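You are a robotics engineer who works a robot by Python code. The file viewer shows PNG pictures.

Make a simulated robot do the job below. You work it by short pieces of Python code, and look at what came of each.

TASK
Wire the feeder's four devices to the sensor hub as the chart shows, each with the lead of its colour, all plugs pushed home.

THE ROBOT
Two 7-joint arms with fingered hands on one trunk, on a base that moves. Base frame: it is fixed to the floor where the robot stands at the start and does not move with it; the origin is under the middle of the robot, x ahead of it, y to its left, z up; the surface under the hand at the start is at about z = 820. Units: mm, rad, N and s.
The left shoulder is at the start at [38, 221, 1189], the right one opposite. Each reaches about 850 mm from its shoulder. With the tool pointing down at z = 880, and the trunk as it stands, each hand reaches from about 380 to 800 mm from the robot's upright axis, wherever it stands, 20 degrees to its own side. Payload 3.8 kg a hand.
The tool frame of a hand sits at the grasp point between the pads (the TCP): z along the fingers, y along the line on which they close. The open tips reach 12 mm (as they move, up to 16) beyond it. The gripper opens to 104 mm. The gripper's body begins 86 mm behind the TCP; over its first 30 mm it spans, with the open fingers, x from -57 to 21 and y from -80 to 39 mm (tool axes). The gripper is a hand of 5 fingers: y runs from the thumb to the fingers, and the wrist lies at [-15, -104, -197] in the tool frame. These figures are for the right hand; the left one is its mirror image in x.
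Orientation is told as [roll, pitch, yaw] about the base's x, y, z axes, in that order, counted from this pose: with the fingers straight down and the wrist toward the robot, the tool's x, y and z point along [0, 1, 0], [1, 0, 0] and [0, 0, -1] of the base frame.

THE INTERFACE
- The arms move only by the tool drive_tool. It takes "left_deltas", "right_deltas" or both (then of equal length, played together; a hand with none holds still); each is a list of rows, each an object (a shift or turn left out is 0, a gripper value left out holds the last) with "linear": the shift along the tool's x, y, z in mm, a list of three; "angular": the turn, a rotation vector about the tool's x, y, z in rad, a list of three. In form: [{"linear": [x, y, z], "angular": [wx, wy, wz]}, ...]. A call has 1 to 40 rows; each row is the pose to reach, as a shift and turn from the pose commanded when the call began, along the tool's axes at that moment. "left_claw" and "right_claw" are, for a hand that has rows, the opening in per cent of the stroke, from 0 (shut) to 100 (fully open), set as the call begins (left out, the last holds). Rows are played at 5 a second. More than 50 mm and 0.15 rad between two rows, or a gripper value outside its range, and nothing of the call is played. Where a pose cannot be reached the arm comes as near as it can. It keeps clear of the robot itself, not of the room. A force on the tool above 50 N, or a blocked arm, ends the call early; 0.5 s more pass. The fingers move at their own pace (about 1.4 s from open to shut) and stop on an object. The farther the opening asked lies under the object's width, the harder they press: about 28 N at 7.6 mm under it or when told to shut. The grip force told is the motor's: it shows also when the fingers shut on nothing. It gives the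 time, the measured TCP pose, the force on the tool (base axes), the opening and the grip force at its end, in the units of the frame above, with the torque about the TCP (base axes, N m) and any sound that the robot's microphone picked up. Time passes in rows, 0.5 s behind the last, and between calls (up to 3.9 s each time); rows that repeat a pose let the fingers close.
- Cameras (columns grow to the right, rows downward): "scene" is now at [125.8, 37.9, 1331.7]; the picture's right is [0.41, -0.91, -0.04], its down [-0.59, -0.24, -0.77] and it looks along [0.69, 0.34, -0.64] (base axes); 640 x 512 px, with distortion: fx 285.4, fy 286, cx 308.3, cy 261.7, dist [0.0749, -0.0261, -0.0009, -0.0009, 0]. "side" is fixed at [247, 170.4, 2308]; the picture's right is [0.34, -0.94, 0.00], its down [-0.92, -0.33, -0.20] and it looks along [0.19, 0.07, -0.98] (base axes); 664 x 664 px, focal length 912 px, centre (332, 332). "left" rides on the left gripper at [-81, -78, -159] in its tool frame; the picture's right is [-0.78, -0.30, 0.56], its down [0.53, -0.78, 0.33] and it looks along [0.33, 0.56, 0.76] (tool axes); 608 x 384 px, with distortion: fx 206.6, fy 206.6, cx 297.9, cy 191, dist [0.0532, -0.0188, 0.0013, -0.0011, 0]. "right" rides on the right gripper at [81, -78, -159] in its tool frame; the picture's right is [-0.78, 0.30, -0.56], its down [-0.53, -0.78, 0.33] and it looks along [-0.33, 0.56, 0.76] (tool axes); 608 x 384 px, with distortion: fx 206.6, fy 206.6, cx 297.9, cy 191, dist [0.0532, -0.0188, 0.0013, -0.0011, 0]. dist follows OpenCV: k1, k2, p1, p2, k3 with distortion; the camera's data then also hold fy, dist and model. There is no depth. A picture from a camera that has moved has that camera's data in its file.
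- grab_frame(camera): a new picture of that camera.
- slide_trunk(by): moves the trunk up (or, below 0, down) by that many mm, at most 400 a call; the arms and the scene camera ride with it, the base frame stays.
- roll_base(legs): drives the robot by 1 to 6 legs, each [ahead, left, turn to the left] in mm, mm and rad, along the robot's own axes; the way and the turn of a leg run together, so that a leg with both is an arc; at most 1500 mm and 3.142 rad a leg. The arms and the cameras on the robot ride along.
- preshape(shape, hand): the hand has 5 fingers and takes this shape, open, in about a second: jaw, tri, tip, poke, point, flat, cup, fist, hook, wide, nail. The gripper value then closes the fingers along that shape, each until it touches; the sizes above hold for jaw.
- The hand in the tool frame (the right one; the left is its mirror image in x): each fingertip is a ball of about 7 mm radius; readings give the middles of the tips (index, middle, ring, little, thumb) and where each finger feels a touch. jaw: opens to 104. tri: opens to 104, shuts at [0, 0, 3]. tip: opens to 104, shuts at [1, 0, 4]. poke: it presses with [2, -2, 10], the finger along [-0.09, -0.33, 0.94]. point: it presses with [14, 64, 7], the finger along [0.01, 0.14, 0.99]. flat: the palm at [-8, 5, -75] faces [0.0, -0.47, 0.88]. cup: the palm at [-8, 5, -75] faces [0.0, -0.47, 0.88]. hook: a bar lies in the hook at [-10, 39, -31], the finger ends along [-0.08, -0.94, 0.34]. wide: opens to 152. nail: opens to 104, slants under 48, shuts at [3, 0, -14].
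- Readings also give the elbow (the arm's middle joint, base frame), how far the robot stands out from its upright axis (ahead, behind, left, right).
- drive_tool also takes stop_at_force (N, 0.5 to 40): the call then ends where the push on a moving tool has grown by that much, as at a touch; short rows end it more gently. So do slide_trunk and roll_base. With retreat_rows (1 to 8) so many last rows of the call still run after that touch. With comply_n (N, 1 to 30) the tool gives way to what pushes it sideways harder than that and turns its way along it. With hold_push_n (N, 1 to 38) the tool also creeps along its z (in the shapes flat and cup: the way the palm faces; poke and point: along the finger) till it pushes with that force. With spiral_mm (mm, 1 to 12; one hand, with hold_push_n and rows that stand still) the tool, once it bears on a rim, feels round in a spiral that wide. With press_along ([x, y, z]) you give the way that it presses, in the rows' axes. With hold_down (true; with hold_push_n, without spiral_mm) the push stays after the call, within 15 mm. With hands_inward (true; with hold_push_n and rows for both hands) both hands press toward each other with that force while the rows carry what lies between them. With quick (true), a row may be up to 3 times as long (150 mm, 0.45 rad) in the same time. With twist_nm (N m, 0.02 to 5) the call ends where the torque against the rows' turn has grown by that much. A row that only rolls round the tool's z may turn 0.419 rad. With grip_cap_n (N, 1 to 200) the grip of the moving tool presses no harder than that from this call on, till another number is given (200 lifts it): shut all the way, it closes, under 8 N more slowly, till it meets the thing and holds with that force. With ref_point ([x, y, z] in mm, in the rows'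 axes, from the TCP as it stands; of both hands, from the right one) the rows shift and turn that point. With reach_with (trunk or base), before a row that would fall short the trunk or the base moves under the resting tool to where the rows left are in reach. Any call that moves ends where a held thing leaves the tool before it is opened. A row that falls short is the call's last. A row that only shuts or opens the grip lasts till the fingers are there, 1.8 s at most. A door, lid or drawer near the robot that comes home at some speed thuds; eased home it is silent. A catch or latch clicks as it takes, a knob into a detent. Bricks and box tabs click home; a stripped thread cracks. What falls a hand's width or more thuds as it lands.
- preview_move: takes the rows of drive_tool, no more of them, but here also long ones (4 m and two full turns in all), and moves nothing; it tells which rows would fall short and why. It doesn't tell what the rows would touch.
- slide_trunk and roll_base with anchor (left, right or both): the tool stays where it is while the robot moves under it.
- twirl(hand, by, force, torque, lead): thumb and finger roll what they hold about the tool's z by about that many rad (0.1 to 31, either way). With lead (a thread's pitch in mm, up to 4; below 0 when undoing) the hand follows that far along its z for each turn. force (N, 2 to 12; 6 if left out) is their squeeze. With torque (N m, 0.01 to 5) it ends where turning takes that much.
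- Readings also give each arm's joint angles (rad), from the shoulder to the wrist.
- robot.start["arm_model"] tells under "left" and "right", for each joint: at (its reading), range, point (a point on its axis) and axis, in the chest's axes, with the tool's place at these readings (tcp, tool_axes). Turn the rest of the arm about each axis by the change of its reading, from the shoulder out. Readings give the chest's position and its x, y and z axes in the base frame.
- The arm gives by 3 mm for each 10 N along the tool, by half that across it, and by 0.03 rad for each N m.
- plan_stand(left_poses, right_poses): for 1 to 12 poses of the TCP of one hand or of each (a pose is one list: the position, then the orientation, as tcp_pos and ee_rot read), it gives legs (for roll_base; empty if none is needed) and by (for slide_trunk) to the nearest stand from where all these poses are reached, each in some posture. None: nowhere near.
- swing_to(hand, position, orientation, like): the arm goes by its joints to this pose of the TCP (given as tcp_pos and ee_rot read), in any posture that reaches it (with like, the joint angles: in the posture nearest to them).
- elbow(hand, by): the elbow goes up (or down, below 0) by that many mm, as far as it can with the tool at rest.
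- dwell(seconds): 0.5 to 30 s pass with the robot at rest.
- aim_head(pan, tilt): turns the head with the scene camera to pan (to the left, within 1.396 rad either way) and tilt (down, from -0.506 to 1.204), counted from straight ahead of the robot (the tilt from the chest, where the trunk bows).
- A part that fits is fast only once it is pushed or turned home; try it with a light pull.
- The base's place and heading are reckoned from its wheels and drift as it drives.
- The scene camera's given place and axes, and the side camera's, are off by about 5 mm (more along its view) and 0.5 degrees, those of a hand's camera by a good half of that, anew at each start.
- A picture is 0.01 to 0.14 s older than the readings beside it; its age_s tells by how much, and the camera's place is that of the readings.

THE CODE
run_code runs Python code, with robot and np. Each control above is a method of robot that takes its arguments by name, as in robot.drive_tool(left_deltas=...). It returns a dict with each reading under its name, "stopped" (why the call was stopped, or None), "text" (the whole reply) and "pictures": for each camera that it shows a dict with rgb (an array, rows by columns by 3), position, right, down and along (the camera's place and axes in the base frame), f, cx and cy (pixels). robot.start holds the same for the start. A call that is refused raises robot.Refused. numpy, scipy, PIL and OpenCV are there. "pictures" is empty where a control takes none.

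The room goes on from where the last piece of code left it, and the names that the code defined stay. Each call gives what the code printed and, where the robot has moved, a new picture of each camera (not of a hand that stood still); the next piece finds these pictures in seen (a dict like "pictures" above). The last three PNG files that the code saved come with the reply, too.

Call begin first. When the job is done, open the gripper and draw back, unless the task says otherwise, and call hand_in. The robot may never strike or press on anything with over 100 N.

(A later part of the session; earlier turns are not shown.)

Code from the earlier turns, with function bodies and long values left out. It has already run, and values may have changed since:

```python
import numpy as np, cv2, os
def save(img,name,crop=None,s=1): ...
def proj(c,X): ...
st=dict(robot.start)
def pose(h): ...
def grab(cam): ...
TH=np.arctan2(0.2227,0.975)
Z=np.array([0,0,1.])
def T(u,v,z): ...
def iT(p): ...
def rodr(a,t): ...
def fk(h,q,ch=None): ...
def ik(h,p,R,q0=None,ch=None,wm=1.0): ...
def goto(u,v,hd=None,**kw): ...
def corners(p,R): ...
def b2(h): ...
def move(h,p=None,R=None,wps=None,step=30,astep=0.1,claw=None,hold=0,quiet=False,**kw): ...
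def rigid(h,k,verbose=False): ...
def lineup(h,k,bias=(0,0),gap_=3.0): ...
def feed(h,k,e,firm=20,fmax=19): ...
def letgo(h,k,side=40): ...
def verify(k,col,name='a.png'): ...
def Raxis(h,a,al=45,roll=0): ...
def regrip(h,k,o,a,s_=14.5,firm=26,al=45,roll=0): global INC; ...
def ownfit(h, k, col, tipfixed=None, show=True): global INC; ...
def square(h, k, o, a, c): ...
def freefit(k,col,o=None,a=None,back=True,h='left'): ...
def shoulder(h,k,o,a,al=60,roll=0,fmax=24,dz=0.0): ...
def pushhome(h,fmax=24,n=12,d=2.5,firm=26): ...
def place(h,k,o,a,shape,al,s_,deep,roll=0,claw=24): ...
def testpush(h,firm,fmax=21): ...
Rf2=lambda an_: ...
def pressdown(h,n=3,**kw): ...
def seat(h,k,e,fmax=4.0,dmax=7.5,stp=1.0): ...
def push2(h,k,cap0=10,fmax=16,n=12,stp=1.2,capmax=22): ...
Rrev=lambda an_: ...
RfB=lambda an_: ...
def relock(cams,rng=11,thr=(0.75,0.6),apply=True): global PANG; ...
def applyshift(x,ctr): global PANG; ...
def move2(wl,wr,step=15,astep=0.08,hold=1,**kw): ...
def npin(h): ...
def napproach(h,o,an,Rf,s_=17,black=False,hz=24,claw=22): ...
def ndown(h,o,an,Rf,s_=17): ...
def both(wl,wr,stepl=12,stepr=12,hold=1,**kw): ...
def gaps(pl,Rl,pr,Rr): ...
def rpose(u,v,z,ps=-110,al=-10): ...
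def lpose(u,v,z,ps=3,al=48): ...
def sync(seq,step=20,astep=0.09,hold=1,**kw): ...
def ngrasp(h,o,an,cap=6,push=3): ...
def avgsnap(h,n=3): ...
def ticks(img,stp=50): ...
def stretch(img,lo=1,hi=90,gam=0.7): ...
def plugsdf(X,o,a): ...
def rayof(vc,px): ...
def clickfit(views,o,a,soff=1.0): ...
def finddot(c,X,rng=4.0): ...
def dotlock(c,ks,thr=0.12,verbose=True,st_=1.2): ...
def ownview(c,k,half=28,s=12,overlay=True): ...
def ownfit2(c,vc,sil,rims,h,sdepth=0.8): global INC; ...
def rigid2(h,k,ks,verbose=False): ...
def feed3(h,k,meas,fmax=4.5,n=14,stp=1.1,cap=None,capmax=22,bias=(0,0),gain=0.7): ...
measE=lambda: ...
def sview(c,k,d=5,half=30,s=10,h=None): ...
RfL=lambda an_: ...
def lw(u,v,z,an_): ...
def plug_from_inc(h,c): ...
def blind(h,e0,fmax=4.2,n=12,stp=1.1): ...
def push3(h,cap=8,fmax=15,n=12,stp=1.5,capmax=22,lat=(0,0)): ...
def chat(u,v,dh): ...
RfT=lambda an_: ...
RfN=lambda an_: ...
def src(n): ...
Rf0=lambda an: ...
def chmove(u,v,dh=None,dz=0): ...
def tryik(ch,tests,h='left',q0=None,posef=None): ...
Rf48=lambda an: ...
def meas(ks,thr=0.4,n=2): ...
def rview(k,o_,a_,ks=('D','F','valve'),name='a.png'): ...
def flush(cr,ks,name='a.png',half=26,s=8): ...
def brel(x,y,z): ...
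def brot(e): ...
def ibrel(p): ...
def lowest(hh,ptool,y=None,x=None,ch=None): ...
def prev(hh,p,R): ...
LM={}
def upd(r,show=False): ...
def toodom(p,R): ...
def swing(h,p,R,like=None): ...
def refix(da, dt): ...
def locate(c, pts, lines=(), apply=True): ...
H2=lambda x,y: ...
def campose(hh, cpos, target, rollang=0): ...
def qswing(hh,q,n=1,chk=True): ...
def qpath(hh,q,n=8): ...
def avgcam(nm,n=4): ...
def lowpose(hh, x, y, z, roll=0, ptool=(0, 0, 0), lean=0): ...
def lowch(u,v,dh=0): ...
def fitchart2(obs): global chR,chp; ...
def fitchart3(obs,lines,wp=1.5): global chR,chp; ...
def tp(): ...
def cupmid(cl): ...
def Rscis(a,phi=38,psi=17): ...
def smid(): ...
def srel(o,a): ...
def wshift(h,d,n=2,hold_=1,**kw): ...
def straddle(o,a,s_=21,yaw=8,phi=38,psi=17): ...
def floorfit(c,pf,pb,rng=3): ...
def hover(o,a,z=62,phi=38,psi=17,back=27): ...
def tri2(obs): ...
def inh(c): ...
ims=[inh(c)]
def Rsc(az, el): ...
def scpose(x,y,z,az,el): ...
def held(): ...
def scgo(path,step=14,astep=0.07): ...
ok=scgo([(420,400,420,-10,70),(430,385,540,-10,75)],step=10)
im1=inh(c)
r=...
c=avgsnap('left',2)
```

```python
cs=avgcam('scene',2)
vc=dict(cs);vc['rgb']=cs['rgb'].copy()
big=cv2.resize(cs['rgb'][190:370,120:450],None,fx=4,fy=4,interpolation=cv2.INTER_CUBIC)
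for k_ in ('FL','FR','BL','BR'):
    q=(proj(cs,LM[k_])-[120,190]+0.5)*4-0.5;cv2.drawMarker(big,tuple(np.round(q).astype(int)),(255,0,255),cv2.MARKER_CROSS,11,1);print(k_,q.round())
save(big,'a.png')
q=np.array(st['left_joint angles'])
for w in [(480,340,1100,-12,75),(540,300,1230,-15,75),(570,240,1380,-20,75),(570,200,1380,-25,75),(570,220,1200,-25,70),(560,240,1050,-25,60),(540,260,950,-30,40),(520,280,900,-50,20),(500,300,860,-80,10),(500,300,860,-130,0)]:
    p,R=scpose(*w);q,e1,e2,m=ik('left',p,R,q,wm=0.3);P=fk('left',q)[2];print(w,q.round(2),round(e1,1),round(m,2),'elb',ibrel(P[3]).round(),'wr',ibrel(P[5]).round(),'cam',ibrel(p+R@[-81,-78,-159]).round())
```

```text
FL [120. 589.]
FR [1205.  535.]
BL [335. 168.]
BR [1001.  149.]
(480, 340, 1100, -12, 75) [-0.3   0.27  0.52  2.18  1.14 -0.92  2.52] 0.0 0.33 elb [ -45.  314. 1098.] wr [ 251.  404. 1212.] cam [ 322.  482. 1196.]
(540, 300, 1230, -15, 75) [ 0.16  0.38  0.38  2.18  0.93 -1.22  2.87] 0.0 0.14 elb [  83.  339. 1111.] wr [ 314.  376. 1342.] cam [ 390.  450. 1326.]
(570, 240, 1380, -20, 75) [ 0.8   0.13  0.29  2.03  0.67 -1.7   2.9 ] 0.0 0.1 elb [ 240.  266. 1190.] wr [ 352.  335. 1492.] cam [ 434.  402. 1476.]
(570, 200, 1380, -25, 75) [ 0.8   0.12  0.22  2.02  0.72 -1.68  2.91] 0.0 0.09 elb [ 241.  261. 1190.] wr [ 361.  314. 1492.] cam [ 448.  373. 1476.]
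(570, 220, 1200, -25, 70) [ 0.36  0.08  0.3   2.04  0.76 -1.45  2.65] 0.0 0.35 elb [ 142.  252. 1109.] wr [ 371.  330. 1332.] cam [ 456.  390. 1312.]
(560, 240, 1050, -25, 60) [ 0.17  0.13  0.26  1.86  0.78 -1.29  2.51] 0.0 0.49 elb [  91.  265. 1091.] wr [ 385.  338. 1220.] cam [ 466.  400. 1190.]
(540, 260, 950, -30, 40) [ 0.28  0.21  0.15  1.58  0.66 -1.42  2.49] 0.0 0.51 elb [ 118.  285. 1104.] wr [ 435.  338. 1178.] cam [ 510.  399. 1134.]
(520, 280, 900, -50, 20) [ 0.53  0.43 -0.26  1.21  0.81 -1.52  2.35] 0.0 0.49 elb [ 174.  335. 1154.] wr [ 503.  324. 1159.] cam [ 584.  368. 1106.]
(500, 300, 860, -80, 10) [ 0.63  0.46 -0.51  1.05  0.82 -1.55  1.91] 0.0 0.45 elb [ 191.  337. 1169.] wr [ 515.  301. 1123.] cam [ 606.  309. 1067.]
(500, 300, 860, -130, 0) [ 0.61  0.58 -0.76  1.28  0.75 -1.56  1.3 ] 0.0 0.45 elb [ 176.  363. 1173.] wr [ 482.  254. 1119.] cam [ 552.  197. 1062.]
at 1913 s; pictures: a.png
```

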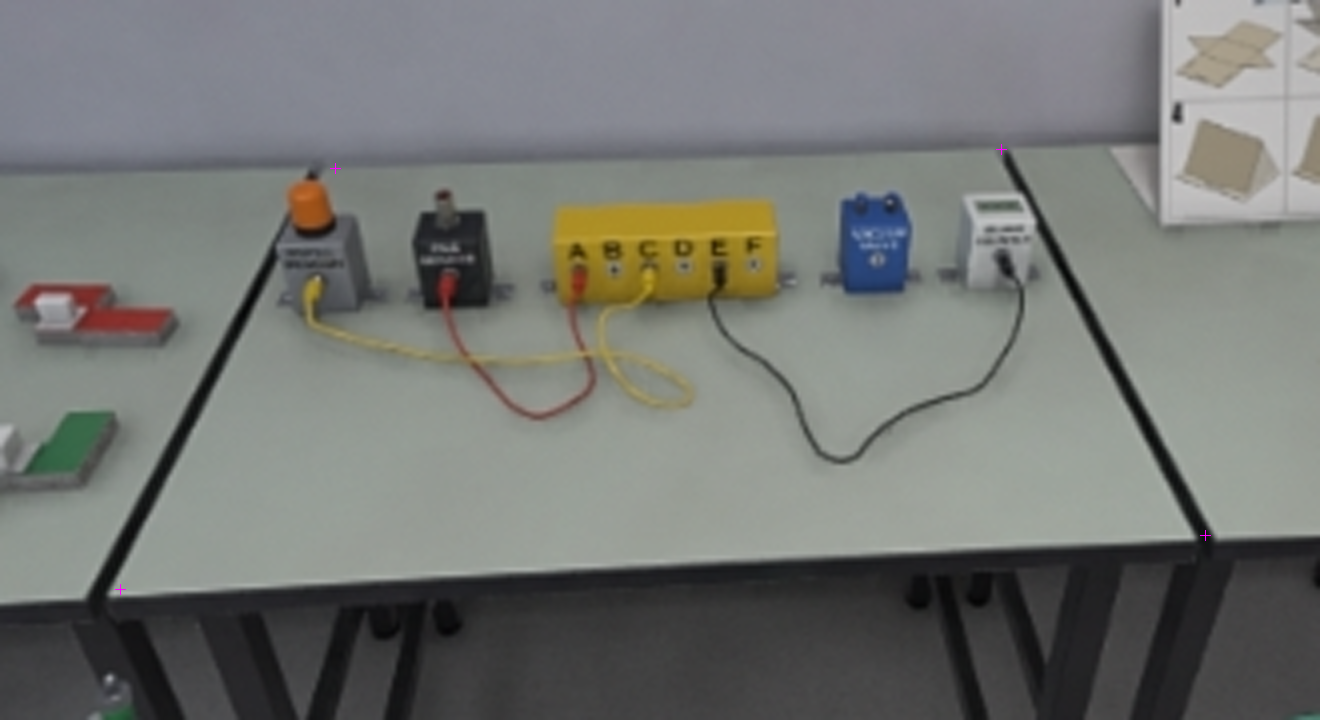

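```python
H4=lambda x,y:((x+0.5)/4-0.5+120,(y+0.5)/4-0.5+190)
locate(cs,[(H4(109,595),LM['FL']),(H4(1196,539),LM['FR']),(H4(321,167),LM['BL']),(H4(1001,150),LM['BR'])])
for path in ([(490,340,1100,-15,85),(550,290,1230,-20,95),(590,220,1380,-25,100),(590,150,1380,-35,100),(590,150,1200,-35,90),(590,170,1050,-35,70)],):
  q=np.array(st['left_joint angles'])
  for w in path:
    p,R=scpose(*w);q,e1,e2,m=ik('left',p,R,q,wm=0.3);P=fk('left',q)[2];print(w,q.round(2),round(e1,1),round(m,2),'elb',ibrel(P[3]).round(),'wr',ibrel(P[5]).round(),'cam',ibrel(p+R@[-81,-78,-159]).round())
p,R=pose('right');q=np.array(st['right_joint angles'])
for dz,dy,dl in ((150,-30,4),(300,-60,10),(330,-100,14)):
    hd=st['robot x, y, heading'][2];Vb=rodr(Z,hd)@np.array([0,1.,0]);p1=p+Z*dz+Vb*dy;R1=rodr(Vb,-np.radians(dl))@R
    q,e1,e2,m=ik('right',p1,R1,q,wm=0.3);P=fk('right',q)[2];print(q.round(2),round(e1,1),round(m,2),'elb',ibrel(P[3]).round(),'lean',np.degrees(np.arccos(-R1[2,2])).round(1));print(corners(p1,R1).tolist())
```

```text
fix [ 4.2 -8.1  0.6] res [-2.4 -3.4 -1.  -0.3  3.  10.4  0.3 -6.7]
base now [-555.   51.    0.] -0.156
(490, 340, 1100, -15, 85) [-0.34  0.27  0.52  2.07  1.49 -0.78  2.16] 0.0 0.45 elb [ -55.  313. 1100.] wr [ 249.  420. 1169.] cam [ 327.  493. 1163.]
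(550, 290, 1230, -20, 95) [-0.04  0.33  0.42  2.09  1.39 -0.81  2.37] 0.0 0.42 elb [  29.  325. 1097.] wr [ 309.  394. 1254.] cam [ 393.  460. 1257.]
(590, 220, 1380, -25, 100) [ 0.39  0.4   0.21  2.07  1.15 -0.88  2.76] 0.0 0.24 elb [ 140.  339. 1135.] wr [ 358.  345. 1381.] cam [ 447.  403. 1389.]
(590, 150, 1380, -35, 100) [ 0.48  0.21  0.18  2.01  1.18 -1.04  2.62] 0.0 0.38 elb [ 170.  285. 1132.] wr [ 383.  313. 1381.] cam [ 481.  355. 1389.]
(590, 150, 1200, -35, 90) [ 0.19  0.23  0.13  1.92  1.27 -0.93  2.35] 0.0 0.59 elb [  94.  291. 1098.] wr [ 387.  311. 1247.] cam [ 485.  353. 1245.]
(590, 170, 1050, -35, 70) [ 0.19  0.26  0.07  1.71  1.09 -1.03  2.35] 0.0 0.65 elb [  95.  296. 1099.] wr [ 413.  313. 1182.] cam [ 508.  357. 1162.]
[ 0.15  0.86 -0.3   1.88  0.66 -0.99  0.27] 0.0 0.64 elb [  67. -437. 1179.] lean 5.4
[[-115.0, -98.0, 756.0], [-191.0, -513.0, 760.0], [61.0, -129.0, 827.0], [-15.0, -544.0, 831.0], [-71.0, -103.0, 1055.0], [-147.0, -518.0, 1059.0]]
[ 0.24  1.16 -0.16  2.06  0.93 -1.06  0.36] 0.0 0.45 elb [  66. -488. 1260.] lean 11.4
[[-93.0, -131.0, 904.0], [-169.0, -547.0, 907.0], [74.0, -161.0, 993.0], [-2.0, -577.0, 996.0], [-81.0, -132.0, 1206.0], [-157.0, -547.0, 1209.0]]
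[ 0.    1.4   0.04  2.04  1.1  -0.83  0.36] 0.0 0.47 elb [  39. -511. 1323.] lean 15.4
[[-81.0, -174.0, 934.0], [-158.0, -589.0, 936.0], [80.0, -203.0, 1035.0], [3.0, -618.0, 1037.0], [-90.0, -171.0, 1236.0], [-166.0, -586.0, 1238.0]]
at 1919 s; pictures: scene, side
```

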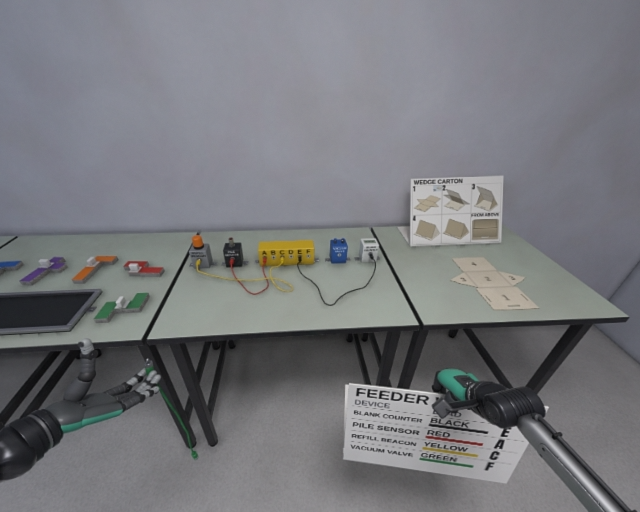

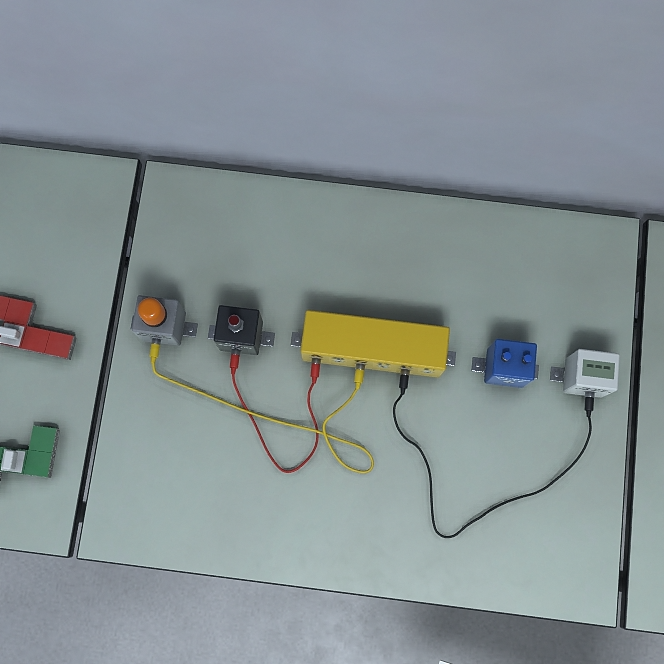

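```python
p,R=pose('right');hd=st['robot x, y, heading'][2];Vb=rodr(Z,hd)@np.array([0,1.,0])
move('right',p+Z*320-Vb*80+rodr(Z,hd)@np.array([20.,0,0]),rodr(Vb,np.radians(12))@R,step=16,astep=0.03)
print(corners(*pose('right')).tolist())
ok=scgo([(490,340,1100,-15,85),(550,290,1230,-20,95),(590,180,1390,-30,98)],step=14,astep=0.05)
c=avgsnap('left',2);save(np.hstack([im1,inh(c)]),'a.png')
```

```text
R t1927 p [-101.  -362.4 1183.9] F [ 0.5 -0.1 -3.1] open 0.0 g 27.9 elb [-452. -394. 1232.] q [ 0.74  0.8  -0.28  1.64  0.95 -1.68  0.09]
[[-172.0, -138.0, 946.0], [-247.0, -553.0, 954.0], [16.0, -172.0, 965.0], [-59.0, -587.0, 972.0], [-47.0, -155.0, 1221.0], [-122.0, -571.0, 1229.0]]
(490, 340, 1100, -15, 85) [[-8.0, 83.0, -14.0], [14.0, 83.0, -13.0]] [[-4.4, 85.1, -12.6], [8.6, 85.2, -12.5]] [-0.38  0.33  0.5   2.08  1.53 -0.72  2.17]
(550, 290, 1230, -20, 95) [[-9.0, 82.0, -14.0], [14.0, 83.0, -13.0]] [[-3.7, 85.3, -12.4], [9.0, 86.3, -13.2]] [-0.09  0.44  0.38  2.09  1.44 -0.7   2.4 ]
(590, 180, 1390, -30, 98) [[-8.0, 82.0, -14.0], [14.0, 83.0, -13.0]] [[-4.1, 84.5, -12.9], [9.4, 85.8, -12.9]] [ 0.47  0.52  0.07  2.05  1.18 -0.84  2.88]
at 1938 s; pictures: scene, right, left, side, a.png
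```

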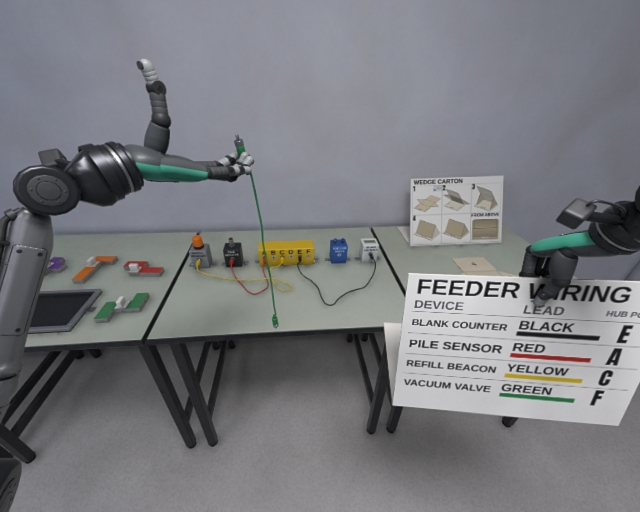

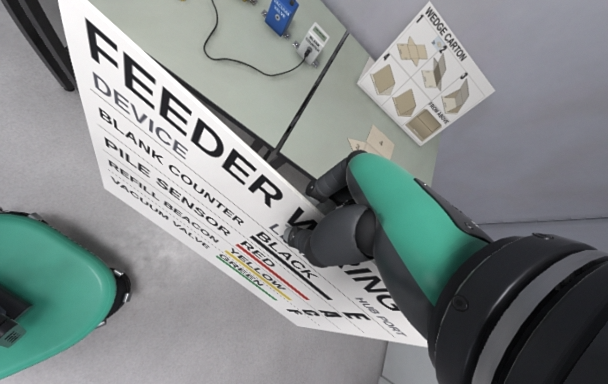

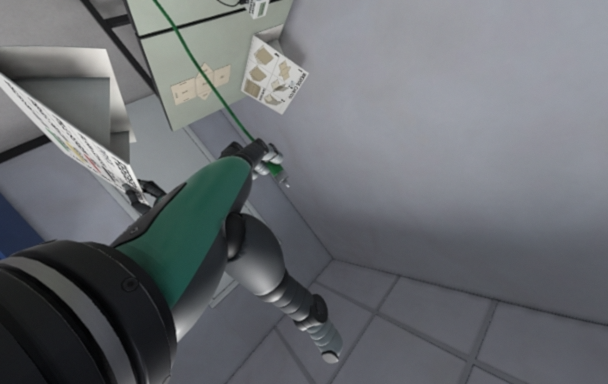

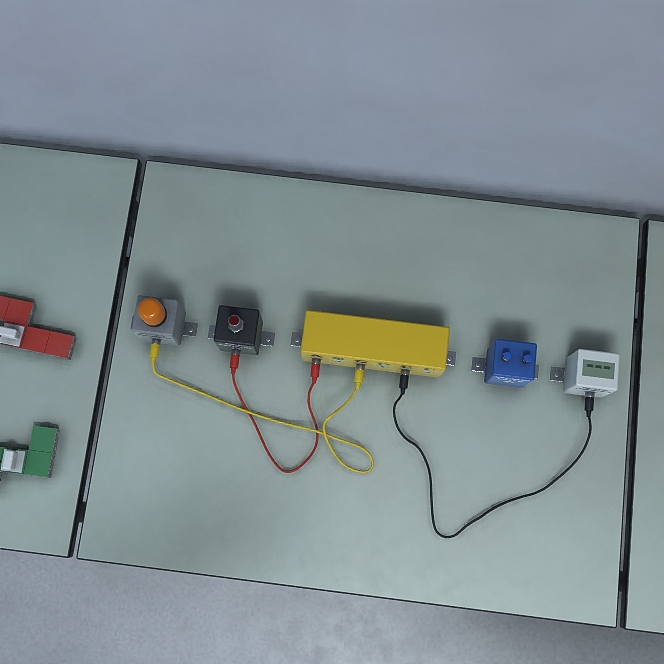

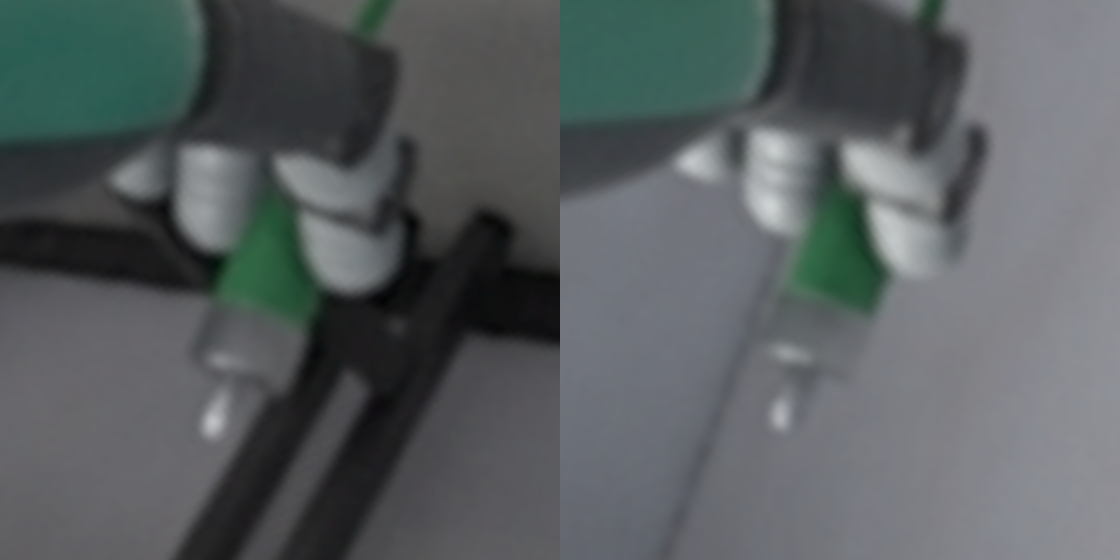

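```python
goto(-330,-100,hd=TH)
x,y,h0=st['robot x, y, heading'];goto(-200,-160,hd=h0)
upd(robot.aim_head(pan=0.0,tilt=0.7))
r=upd(robot.dwell(seconds=2));print(r.get('left_touch'),iT(smid()).round());print(corners(*pose('right')).tolist())
cs=grab('scene');save(cs['rgb'],'a.png',s=2)
```

```text
> left_touch: [[-3.8, 85.3, -12.8], [8.9, 85.6, -12.8], -, -, -]
  > right_touch: [[7.5, 2.0, 3.1], [-9.6, -0.3, 3.1], [-25.8, -0.9, 0.2], -, [0.9, -1.8, 2.9]]
  > stops so far: 1
base [-330.1  -102.86    0.  ] 0.224461141427295
  > left_touch: [[-3.6, 85.4, -12.3], [9.2, 87.2, -12.7], -, -, -]
  > right_touch: [[6.5, 2.0, 2.4], [-10.1, 0.5, 3.2], [-26.2, -3.6, -0.7], -, [-0.3, -2.5, 2.8]]
  > stops so far: 1
base [-203.01 -154.29    0.  ] 0.222461141427295
[[-4.3, 86.3, -13.4], [9.5, 88.3, -12.6], None, None, None] [ 382.   29. 1390.]
[[204.0, -279.0, 945.0], [197.0, -701.0, 953.0], [395.0, -282.0, 963.0], [389.0, -704.0, 971.0], [330.0, -276.0, 1220.0], [323.0, -698.0, 1228.0]]
at 1962 s; pictures: scene, right, left, side, a.png
```

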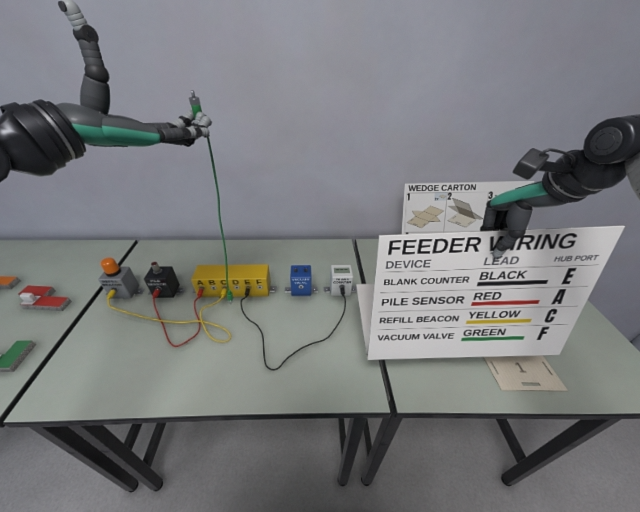

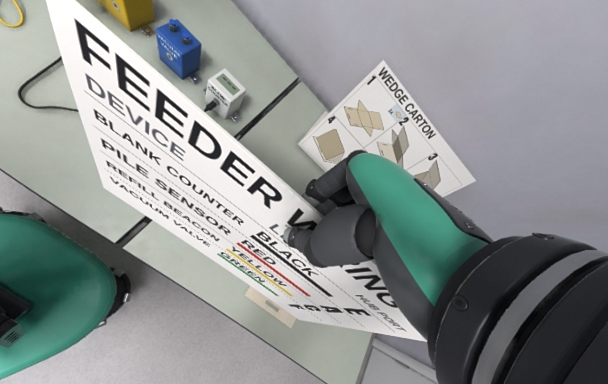

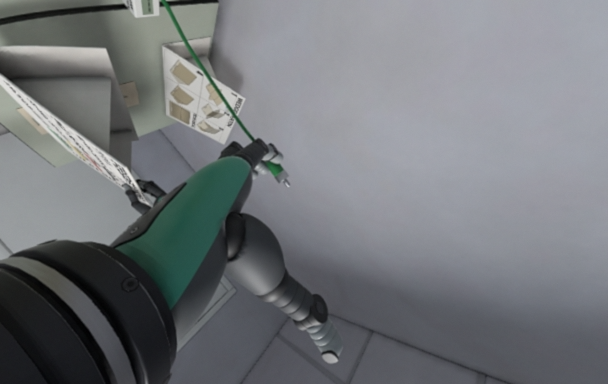

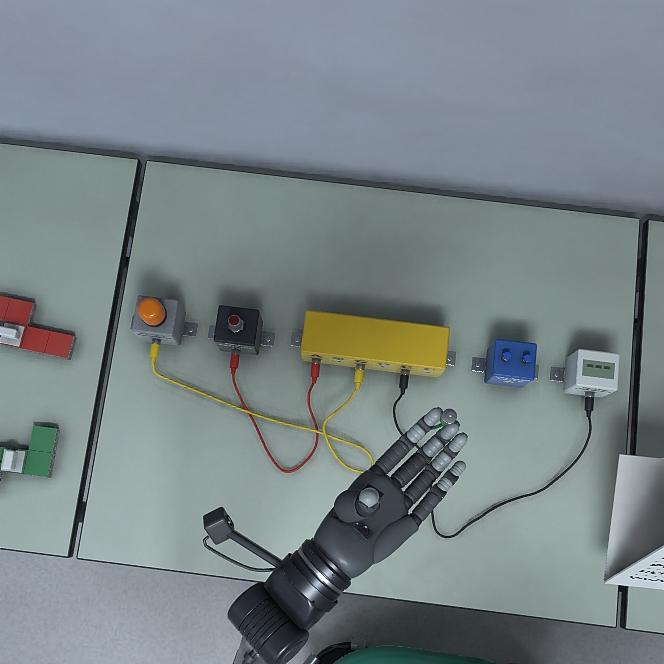

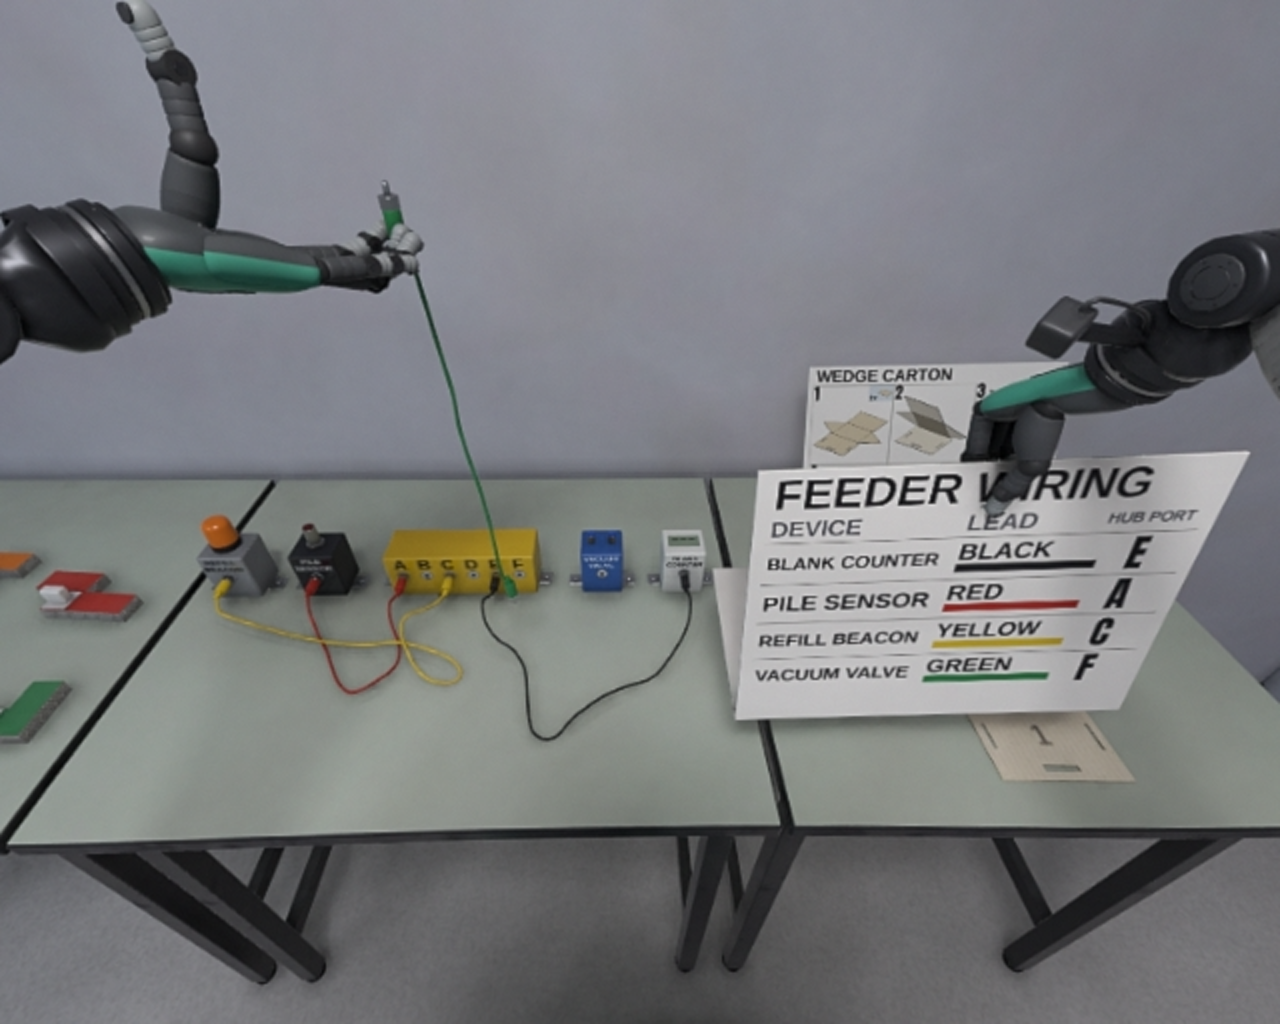

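```python
def tb(u,v,z,az,el):
    b=ibrel(T(u,v,z));return (b[0],b[1],z,az,el)
LAY=[(420,-60,1360,-33,95),(450,-135,1310,-35,92),(442,-138,1278,-35,90),(400,-135,1238,-35,88),(335,-120,1165,-35,80),(295,-85,1095,-35,68),(300,-42,1030,-32,55),(335,-18,960,-28,42),(378,-14,895,-25,32),(402,-16,850,-22,25)]
q=np.array(st['left_joint angles'])
for w in LAY:
    p,R=scpose(*tb(*w));q,e1,e2,m=ik('left',p,R,q,wm=0.3);P=fk('left',q)[2];print(w,q.round(2),round(e1,1),round(m,2),'elb',iT(P[3]).round(),'wr',iT(P[5]).round(),'th',iT(p+R@[0,-85,-15]).round())
```

```text
(420, -60, 1360, -33, 95) [ 0.57  0.16 -0.01  1.93  0.95 -0.99  2.74] 0.0 0.26 elb [ -13.  111. 1142.] wr [ 209.   96. 1384.] th [ 337.   12. 1487.]
(450, -135, 1310, -35, 92) [ 0.58  0.01 -0.12  1.76  0.84 -0.91  2.65] 0.0 0.35 elb [  -8.   65. 1141.] wr [ 246.   27. 1348.] th [ 375.  -64. 1442.]
(442, -138, 1278, -35, 90) [ 0.52  0.01 -0.13  1.78  0.83 -0.9   2.64] 0.0 0.36 elb [ -23.   65. 1130.] wr [ 239.   23. 1325.] th [ 371.  -69. 1414.]
(400, -135, 1238, -35, 88) [ 0.34  0.01 -0.12  1.94  0.8  -0.92  2.63] 0.0 0.37 elb [ -67.   65. 1104.] wr [ 199.   25. 1294.] th [ 333.  -69. 1377.]
(335, -120, 1165, -35, 80) [ 0.1   0.02 -0.11  2.12  0.74 -1.02  2.63] 0.0 0.37 elb [-135.   68. 1082.] wr [ 142.   34. 1256.] th [ 284.  -66. 1316.]
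(295, -85, 1095, -35, 68) [-0.01  0.05 -0.05  2.17  0.7  -1.17  2.63] 0.0 0.34 elb [-166.   78. 1077.] wr [ 122.   55. 1235.] th [ 271.  -50. 1258.]
(300, -42, 1030, -32, 55) [ 0.05  0.05 -0.01  2.04  0.59 -1.31  2.66] 0.0 0.34 elb [-148.   78. 1080.] wr [ 151.   69. 1217.] th [ 306.  -28. 1197.]
(335, -18, 960, -28, 42) [ 0.24  0.01 -0.02  1.71  0.42 -1.35  2.68] 0.0 0.32 elb [ -96.   66. 1092.] wr [ 220.   60. 1183.] th [ 374.  -21. 1123.]
(378, -14, 895, -25, 32) [ 0.48 -0.04 -0.03  1.23  0.29 -1.27  2.7 ] 0.0 0.3 elb [ -32.   54. 1124.] wr [ 296.   41. 1139.] th [ 442.  -27. 1050.]
(402, -16, 850, -22, 25) [ 0.74 -0.08  0.01  0.71  0.19 -1.11  2.73] 0.0 0.27 elb [  24.   42. 1173.] wr [ 346.   23. 1104.] th [484. -33. 996.]
at 1962 s; pictures: none, as the robot has not moved
```

```python
ok=scgo([tb(*w) for w in LAY[:2]],step=12,astep=0.05)
upd(robot.dwell(seconds=2))
ok=ok and scgo([tb(*w) for w in LAY[2:7]],step=10,astep=0.05)
cs=grab('scene');save(cs['rgb'],'a.png',crop=(120,150,440,430),s=3)
```

```text
(np.float64(622.8129207372518), np.float64(95.59675036636152), 1360, -33, 95) [[-8.0, 81.0, -14.0], [13.0, 84.0, -14.0]] [[-4.1, 86.4, -12.6], [8.9, 87.8, -12.6]] [ 0.58  0.28 -0.09  1.92  0.99 -0.88  2.82]
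(np.float64(652.970118555691), np.float64(20.659820753923242), 1310, -35, 92) [[-8.0, 81.0, -14.0], [13.0, 83.0, -12.0]] [[-4.0, 86.0, -13.2], [9.4, 87.8, -12.7]] [ 0.61  0.16 -0.23  1.76  0.88 -0.81  2.78]
(np.float64(644.9764266936436), np.float64(17.643052546944485), 1278, -35, 90) [[-8.0, 83.0, -15.0], [13.0, 83.0, -12.0]] [[-4.0, 86.2, -11.7], [8.7, 88.1, -13.4]] [ 0.55  0.16 -0.24  1.78  0.87 -0.79  2.76]
(np.float64(602.9702284753381), np.float64(20.55497824043833), 1238, -35, 88) [[-8.0, 82.0, -15.0], [13.0, 83.0, -12.0]] [[-3.9, 86.0, -13.1], [9.3, 87.8, -13.1]] [ 0.38  0.2  -0.25  1.94  0.82 -0.8   2.8 ]
(np.float64(537.9389186168339), np.float64(35.41864999701373), 1165, -35, 80) [[-7.0, 82.0, -14.0], [13.0, 83.0, -12.0]] [[-4.1, 86.5, -11.7], [8.7, 88.0, -12.9]] [ 0.13  0.22 -0.19  2.13  0.78 -0.9   2.78]
(np.float64(497.8656167931122), np.float64(70.33469904247276), 1095, -35, 68) [[-7.0, 82.0, -14.0], [13.0, 83.0, -12.0]] [[-3.5, 87.0, -11.6], [9.5, 88.6, -12.9]] [ 0.01  0.23 -0.13  2.18  0.74 -1.07  2.78]
(np.float64(502.77544123955045), np.float64(113.34508876292468), 1030, -32, 55) [[-7.0, 82.0, -14.0], [13.0, 83.0, -12.0]] [[-3.7, 87.1, -13.5], [9.8, 88.1, -13.3]] [ 0.07  0.22 -0.1   2.03  0.66 -1.21  2.78]
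at 1985 s; pictures: scene, left, side, a.png
```

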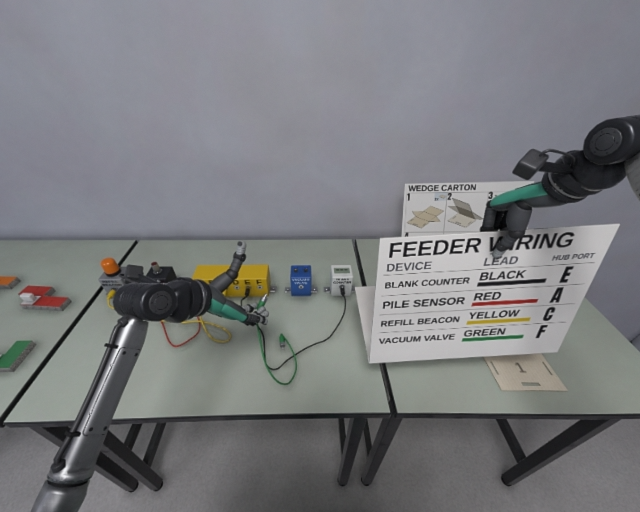

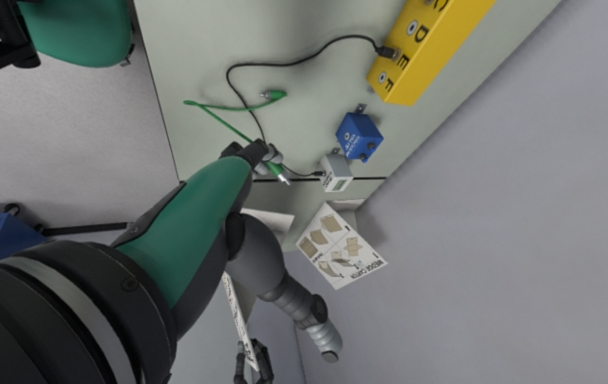

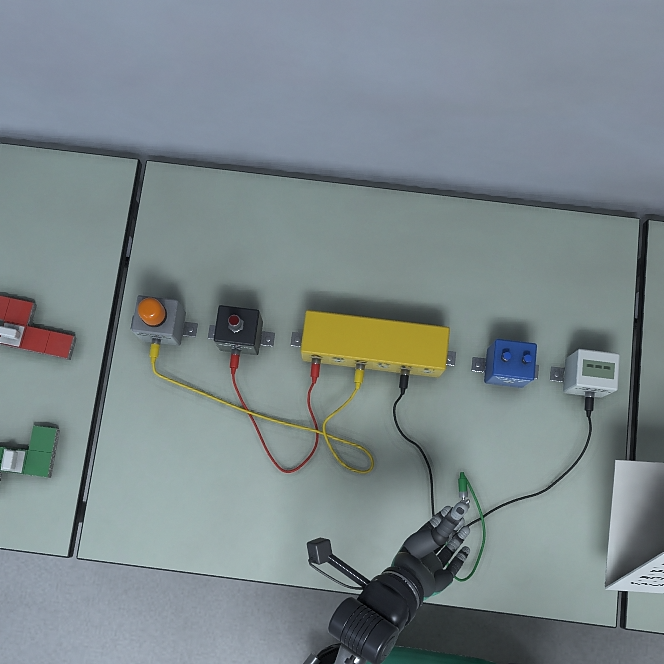

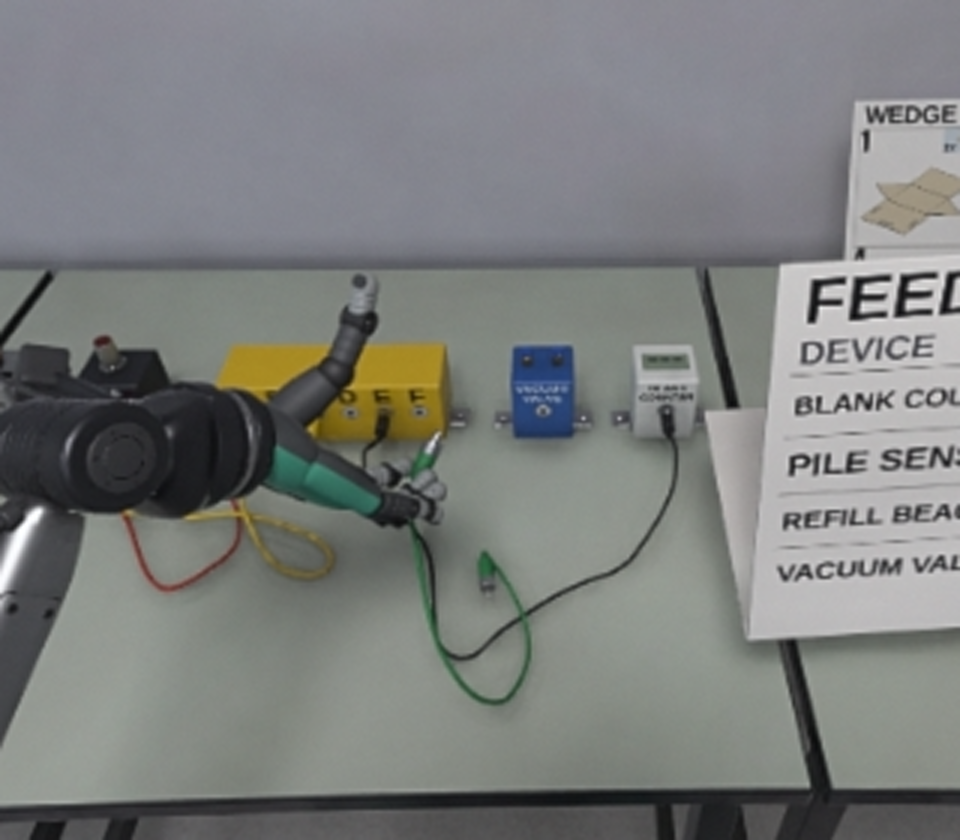

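```python
ok=scgo([tb(*w) for w in [(340,-60,1130,-35,72),(400,-90,1240,-35,88),(455,-110,1315,-35,92)]],step=14,astep=0.06)
upd(robot.dwell(seconds=2))
cs=grab('scene');c2=grab('side');save(cs['rgb'],'a.png',crop=(160,130,440,400),s=3)
c=avgsnap('left',2);save(np.hstack([im1,inh(c)]),'b.png')
```

```text
(np.float64(542.8130966086873), np.float64(95.42900234478562), 1130, -35, 72) [[-7.0, 82.0, -14.0], [13.0, 83.0, -12.0]] [[-3.9, 87.1, -13.5], [8.4, 87.8, -13.1]] [ 0.15  0.2  -0.04  2.06  0.86 -1.1   2.68]
(np.float64(602.8758702132017), np.float64(65.55487931275586), 1240, -35, 88) [[-7.0, 82.0, -14.0], [13.0, 83.0, -12.0]] [[-3.9, 87.0, -12.4], [9.1, 88.6, -12.5]] [ 0.35  0.2  -0.11  1.95  0.96 -0.88  2.68]
(np.float64(657.9176863069838), np.float64(45.670250045448185), 1315, -35, 92) [[-8.0, 83.0, -14.0], [13.0, 83.0, -12.0]] [[-4.7, 86.5, -12.3], [9.1, 87.8, -12.7]] [ 0.61  0.18 -0.18  1.75  0.95 -0.83  2.72]
at 1996 s; pictures: scene, left, side, a.png, b.png
```

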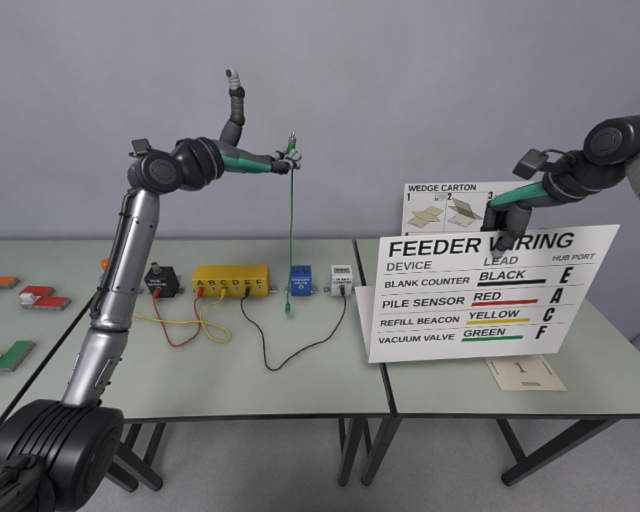

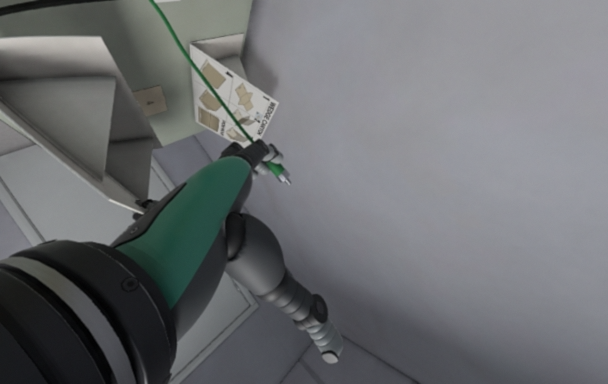

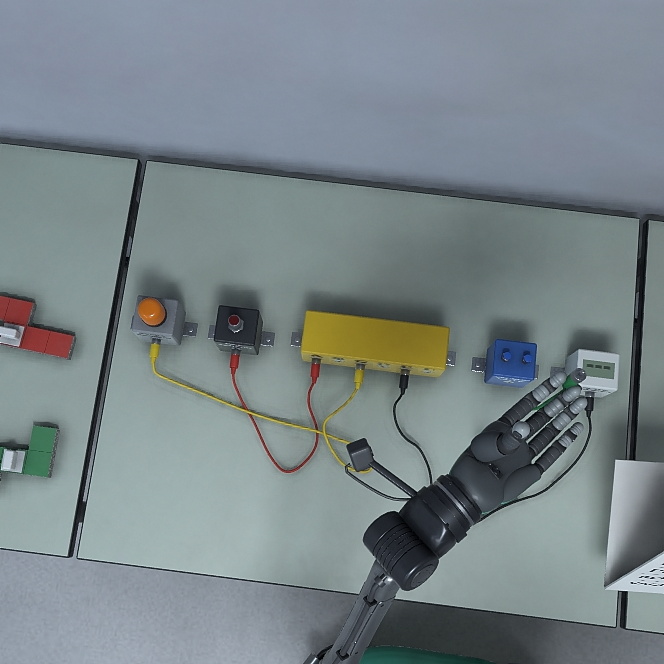

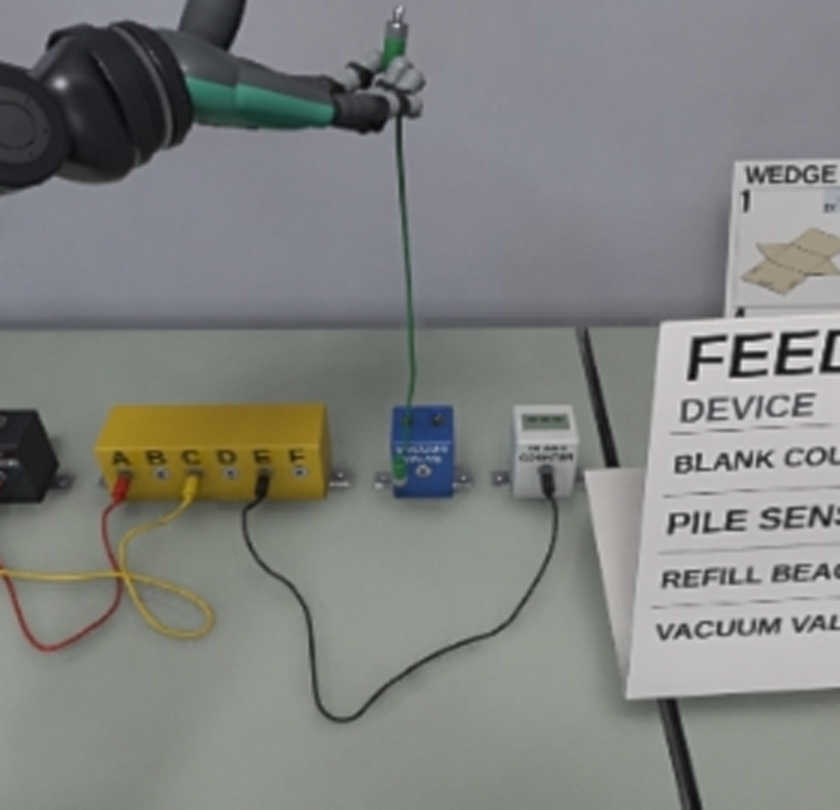

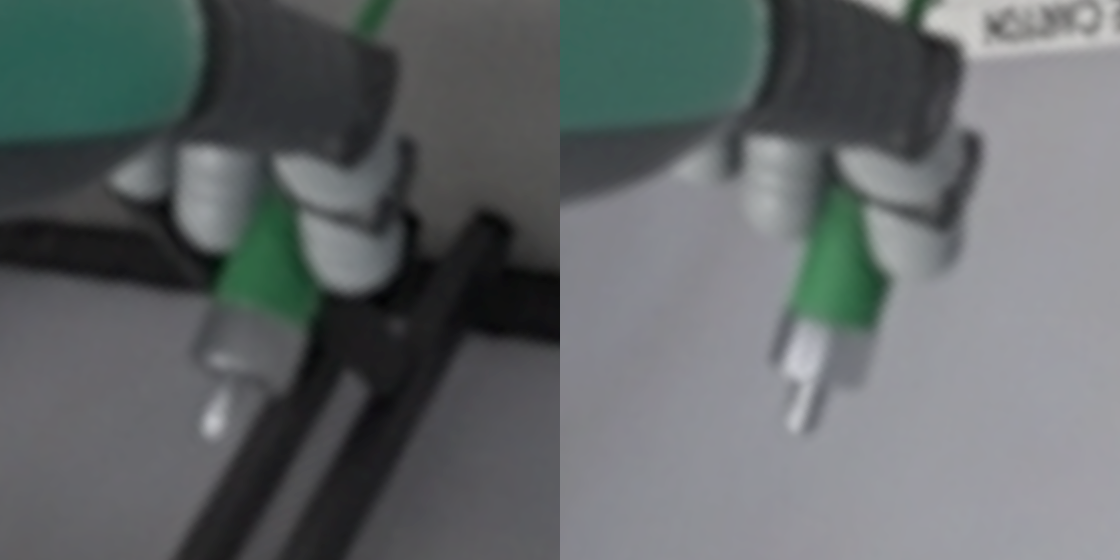

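```python
ok=scgo([tb(475,-125,1283,-35,90)],step=6,astep=0.05)
upd(robot.dwell(seconds=1.5))
ok=ok and scgo([tb(*w) for w in [(410,-125,1273,-35,90),(355,-122,1248,-35,88),(310,-112,1195,-35,82)]],step=8,astep=0.05)
cs=grab('scene');save(cs['rgb'],'a.png',crop=(160,150,440,420),s=3)
```

```text
(np.float64(677.9490950931704), np.float64(30.71222002673627), 1283, -35, 90) [[-7.0, 84.0, -14.0], [13.0, 83.0, -15.0]] [[-3.6, 86.9, -13.7], [9.5, 88.4, -13.0]] [ 0.64  0.17 -0.23  1.64  0.98 -0.78  2.67]
(np.float64(612.9492379887117), np.float64(30.575924759205815), 1273, -35, 90) [[-8.0, 84.0, -15.0], [13.0, 83.0, -14.0]] [[-4.3, 87.3, -12.7], [8.9, 88.1, -12.9]] [ 0.44  0.19 -0.2   1.93  0.87 -0.83  2.78]
(np.float64(557.9430683495145), np.float64(33.460591399193575), 1248, -35, 88) [[-8.0, 84.0, -15.0], [13.0, 83.0, -14.0]] [[-4.4, 87.6, -13.1], [8.9, 87.5, -13.5]] [ 0.26  0.22 -0.2   2.14  0.79 -0.87  2.86]
(np.float64(512.9221987744999), np.float64(43.366211153127715), 1195, -35, 82) [[-8.0, 82.0, -14.0], [12.0, 84.0, -13.0]] [[-3.8, 86.9, -13.0], [9.2, 87.5, -12.5]] [ 0.08  0.22 -0.16  2.26  0.76 -0.94  2.83]
at 2012 s; pictures: scene, left, side, a.png
```

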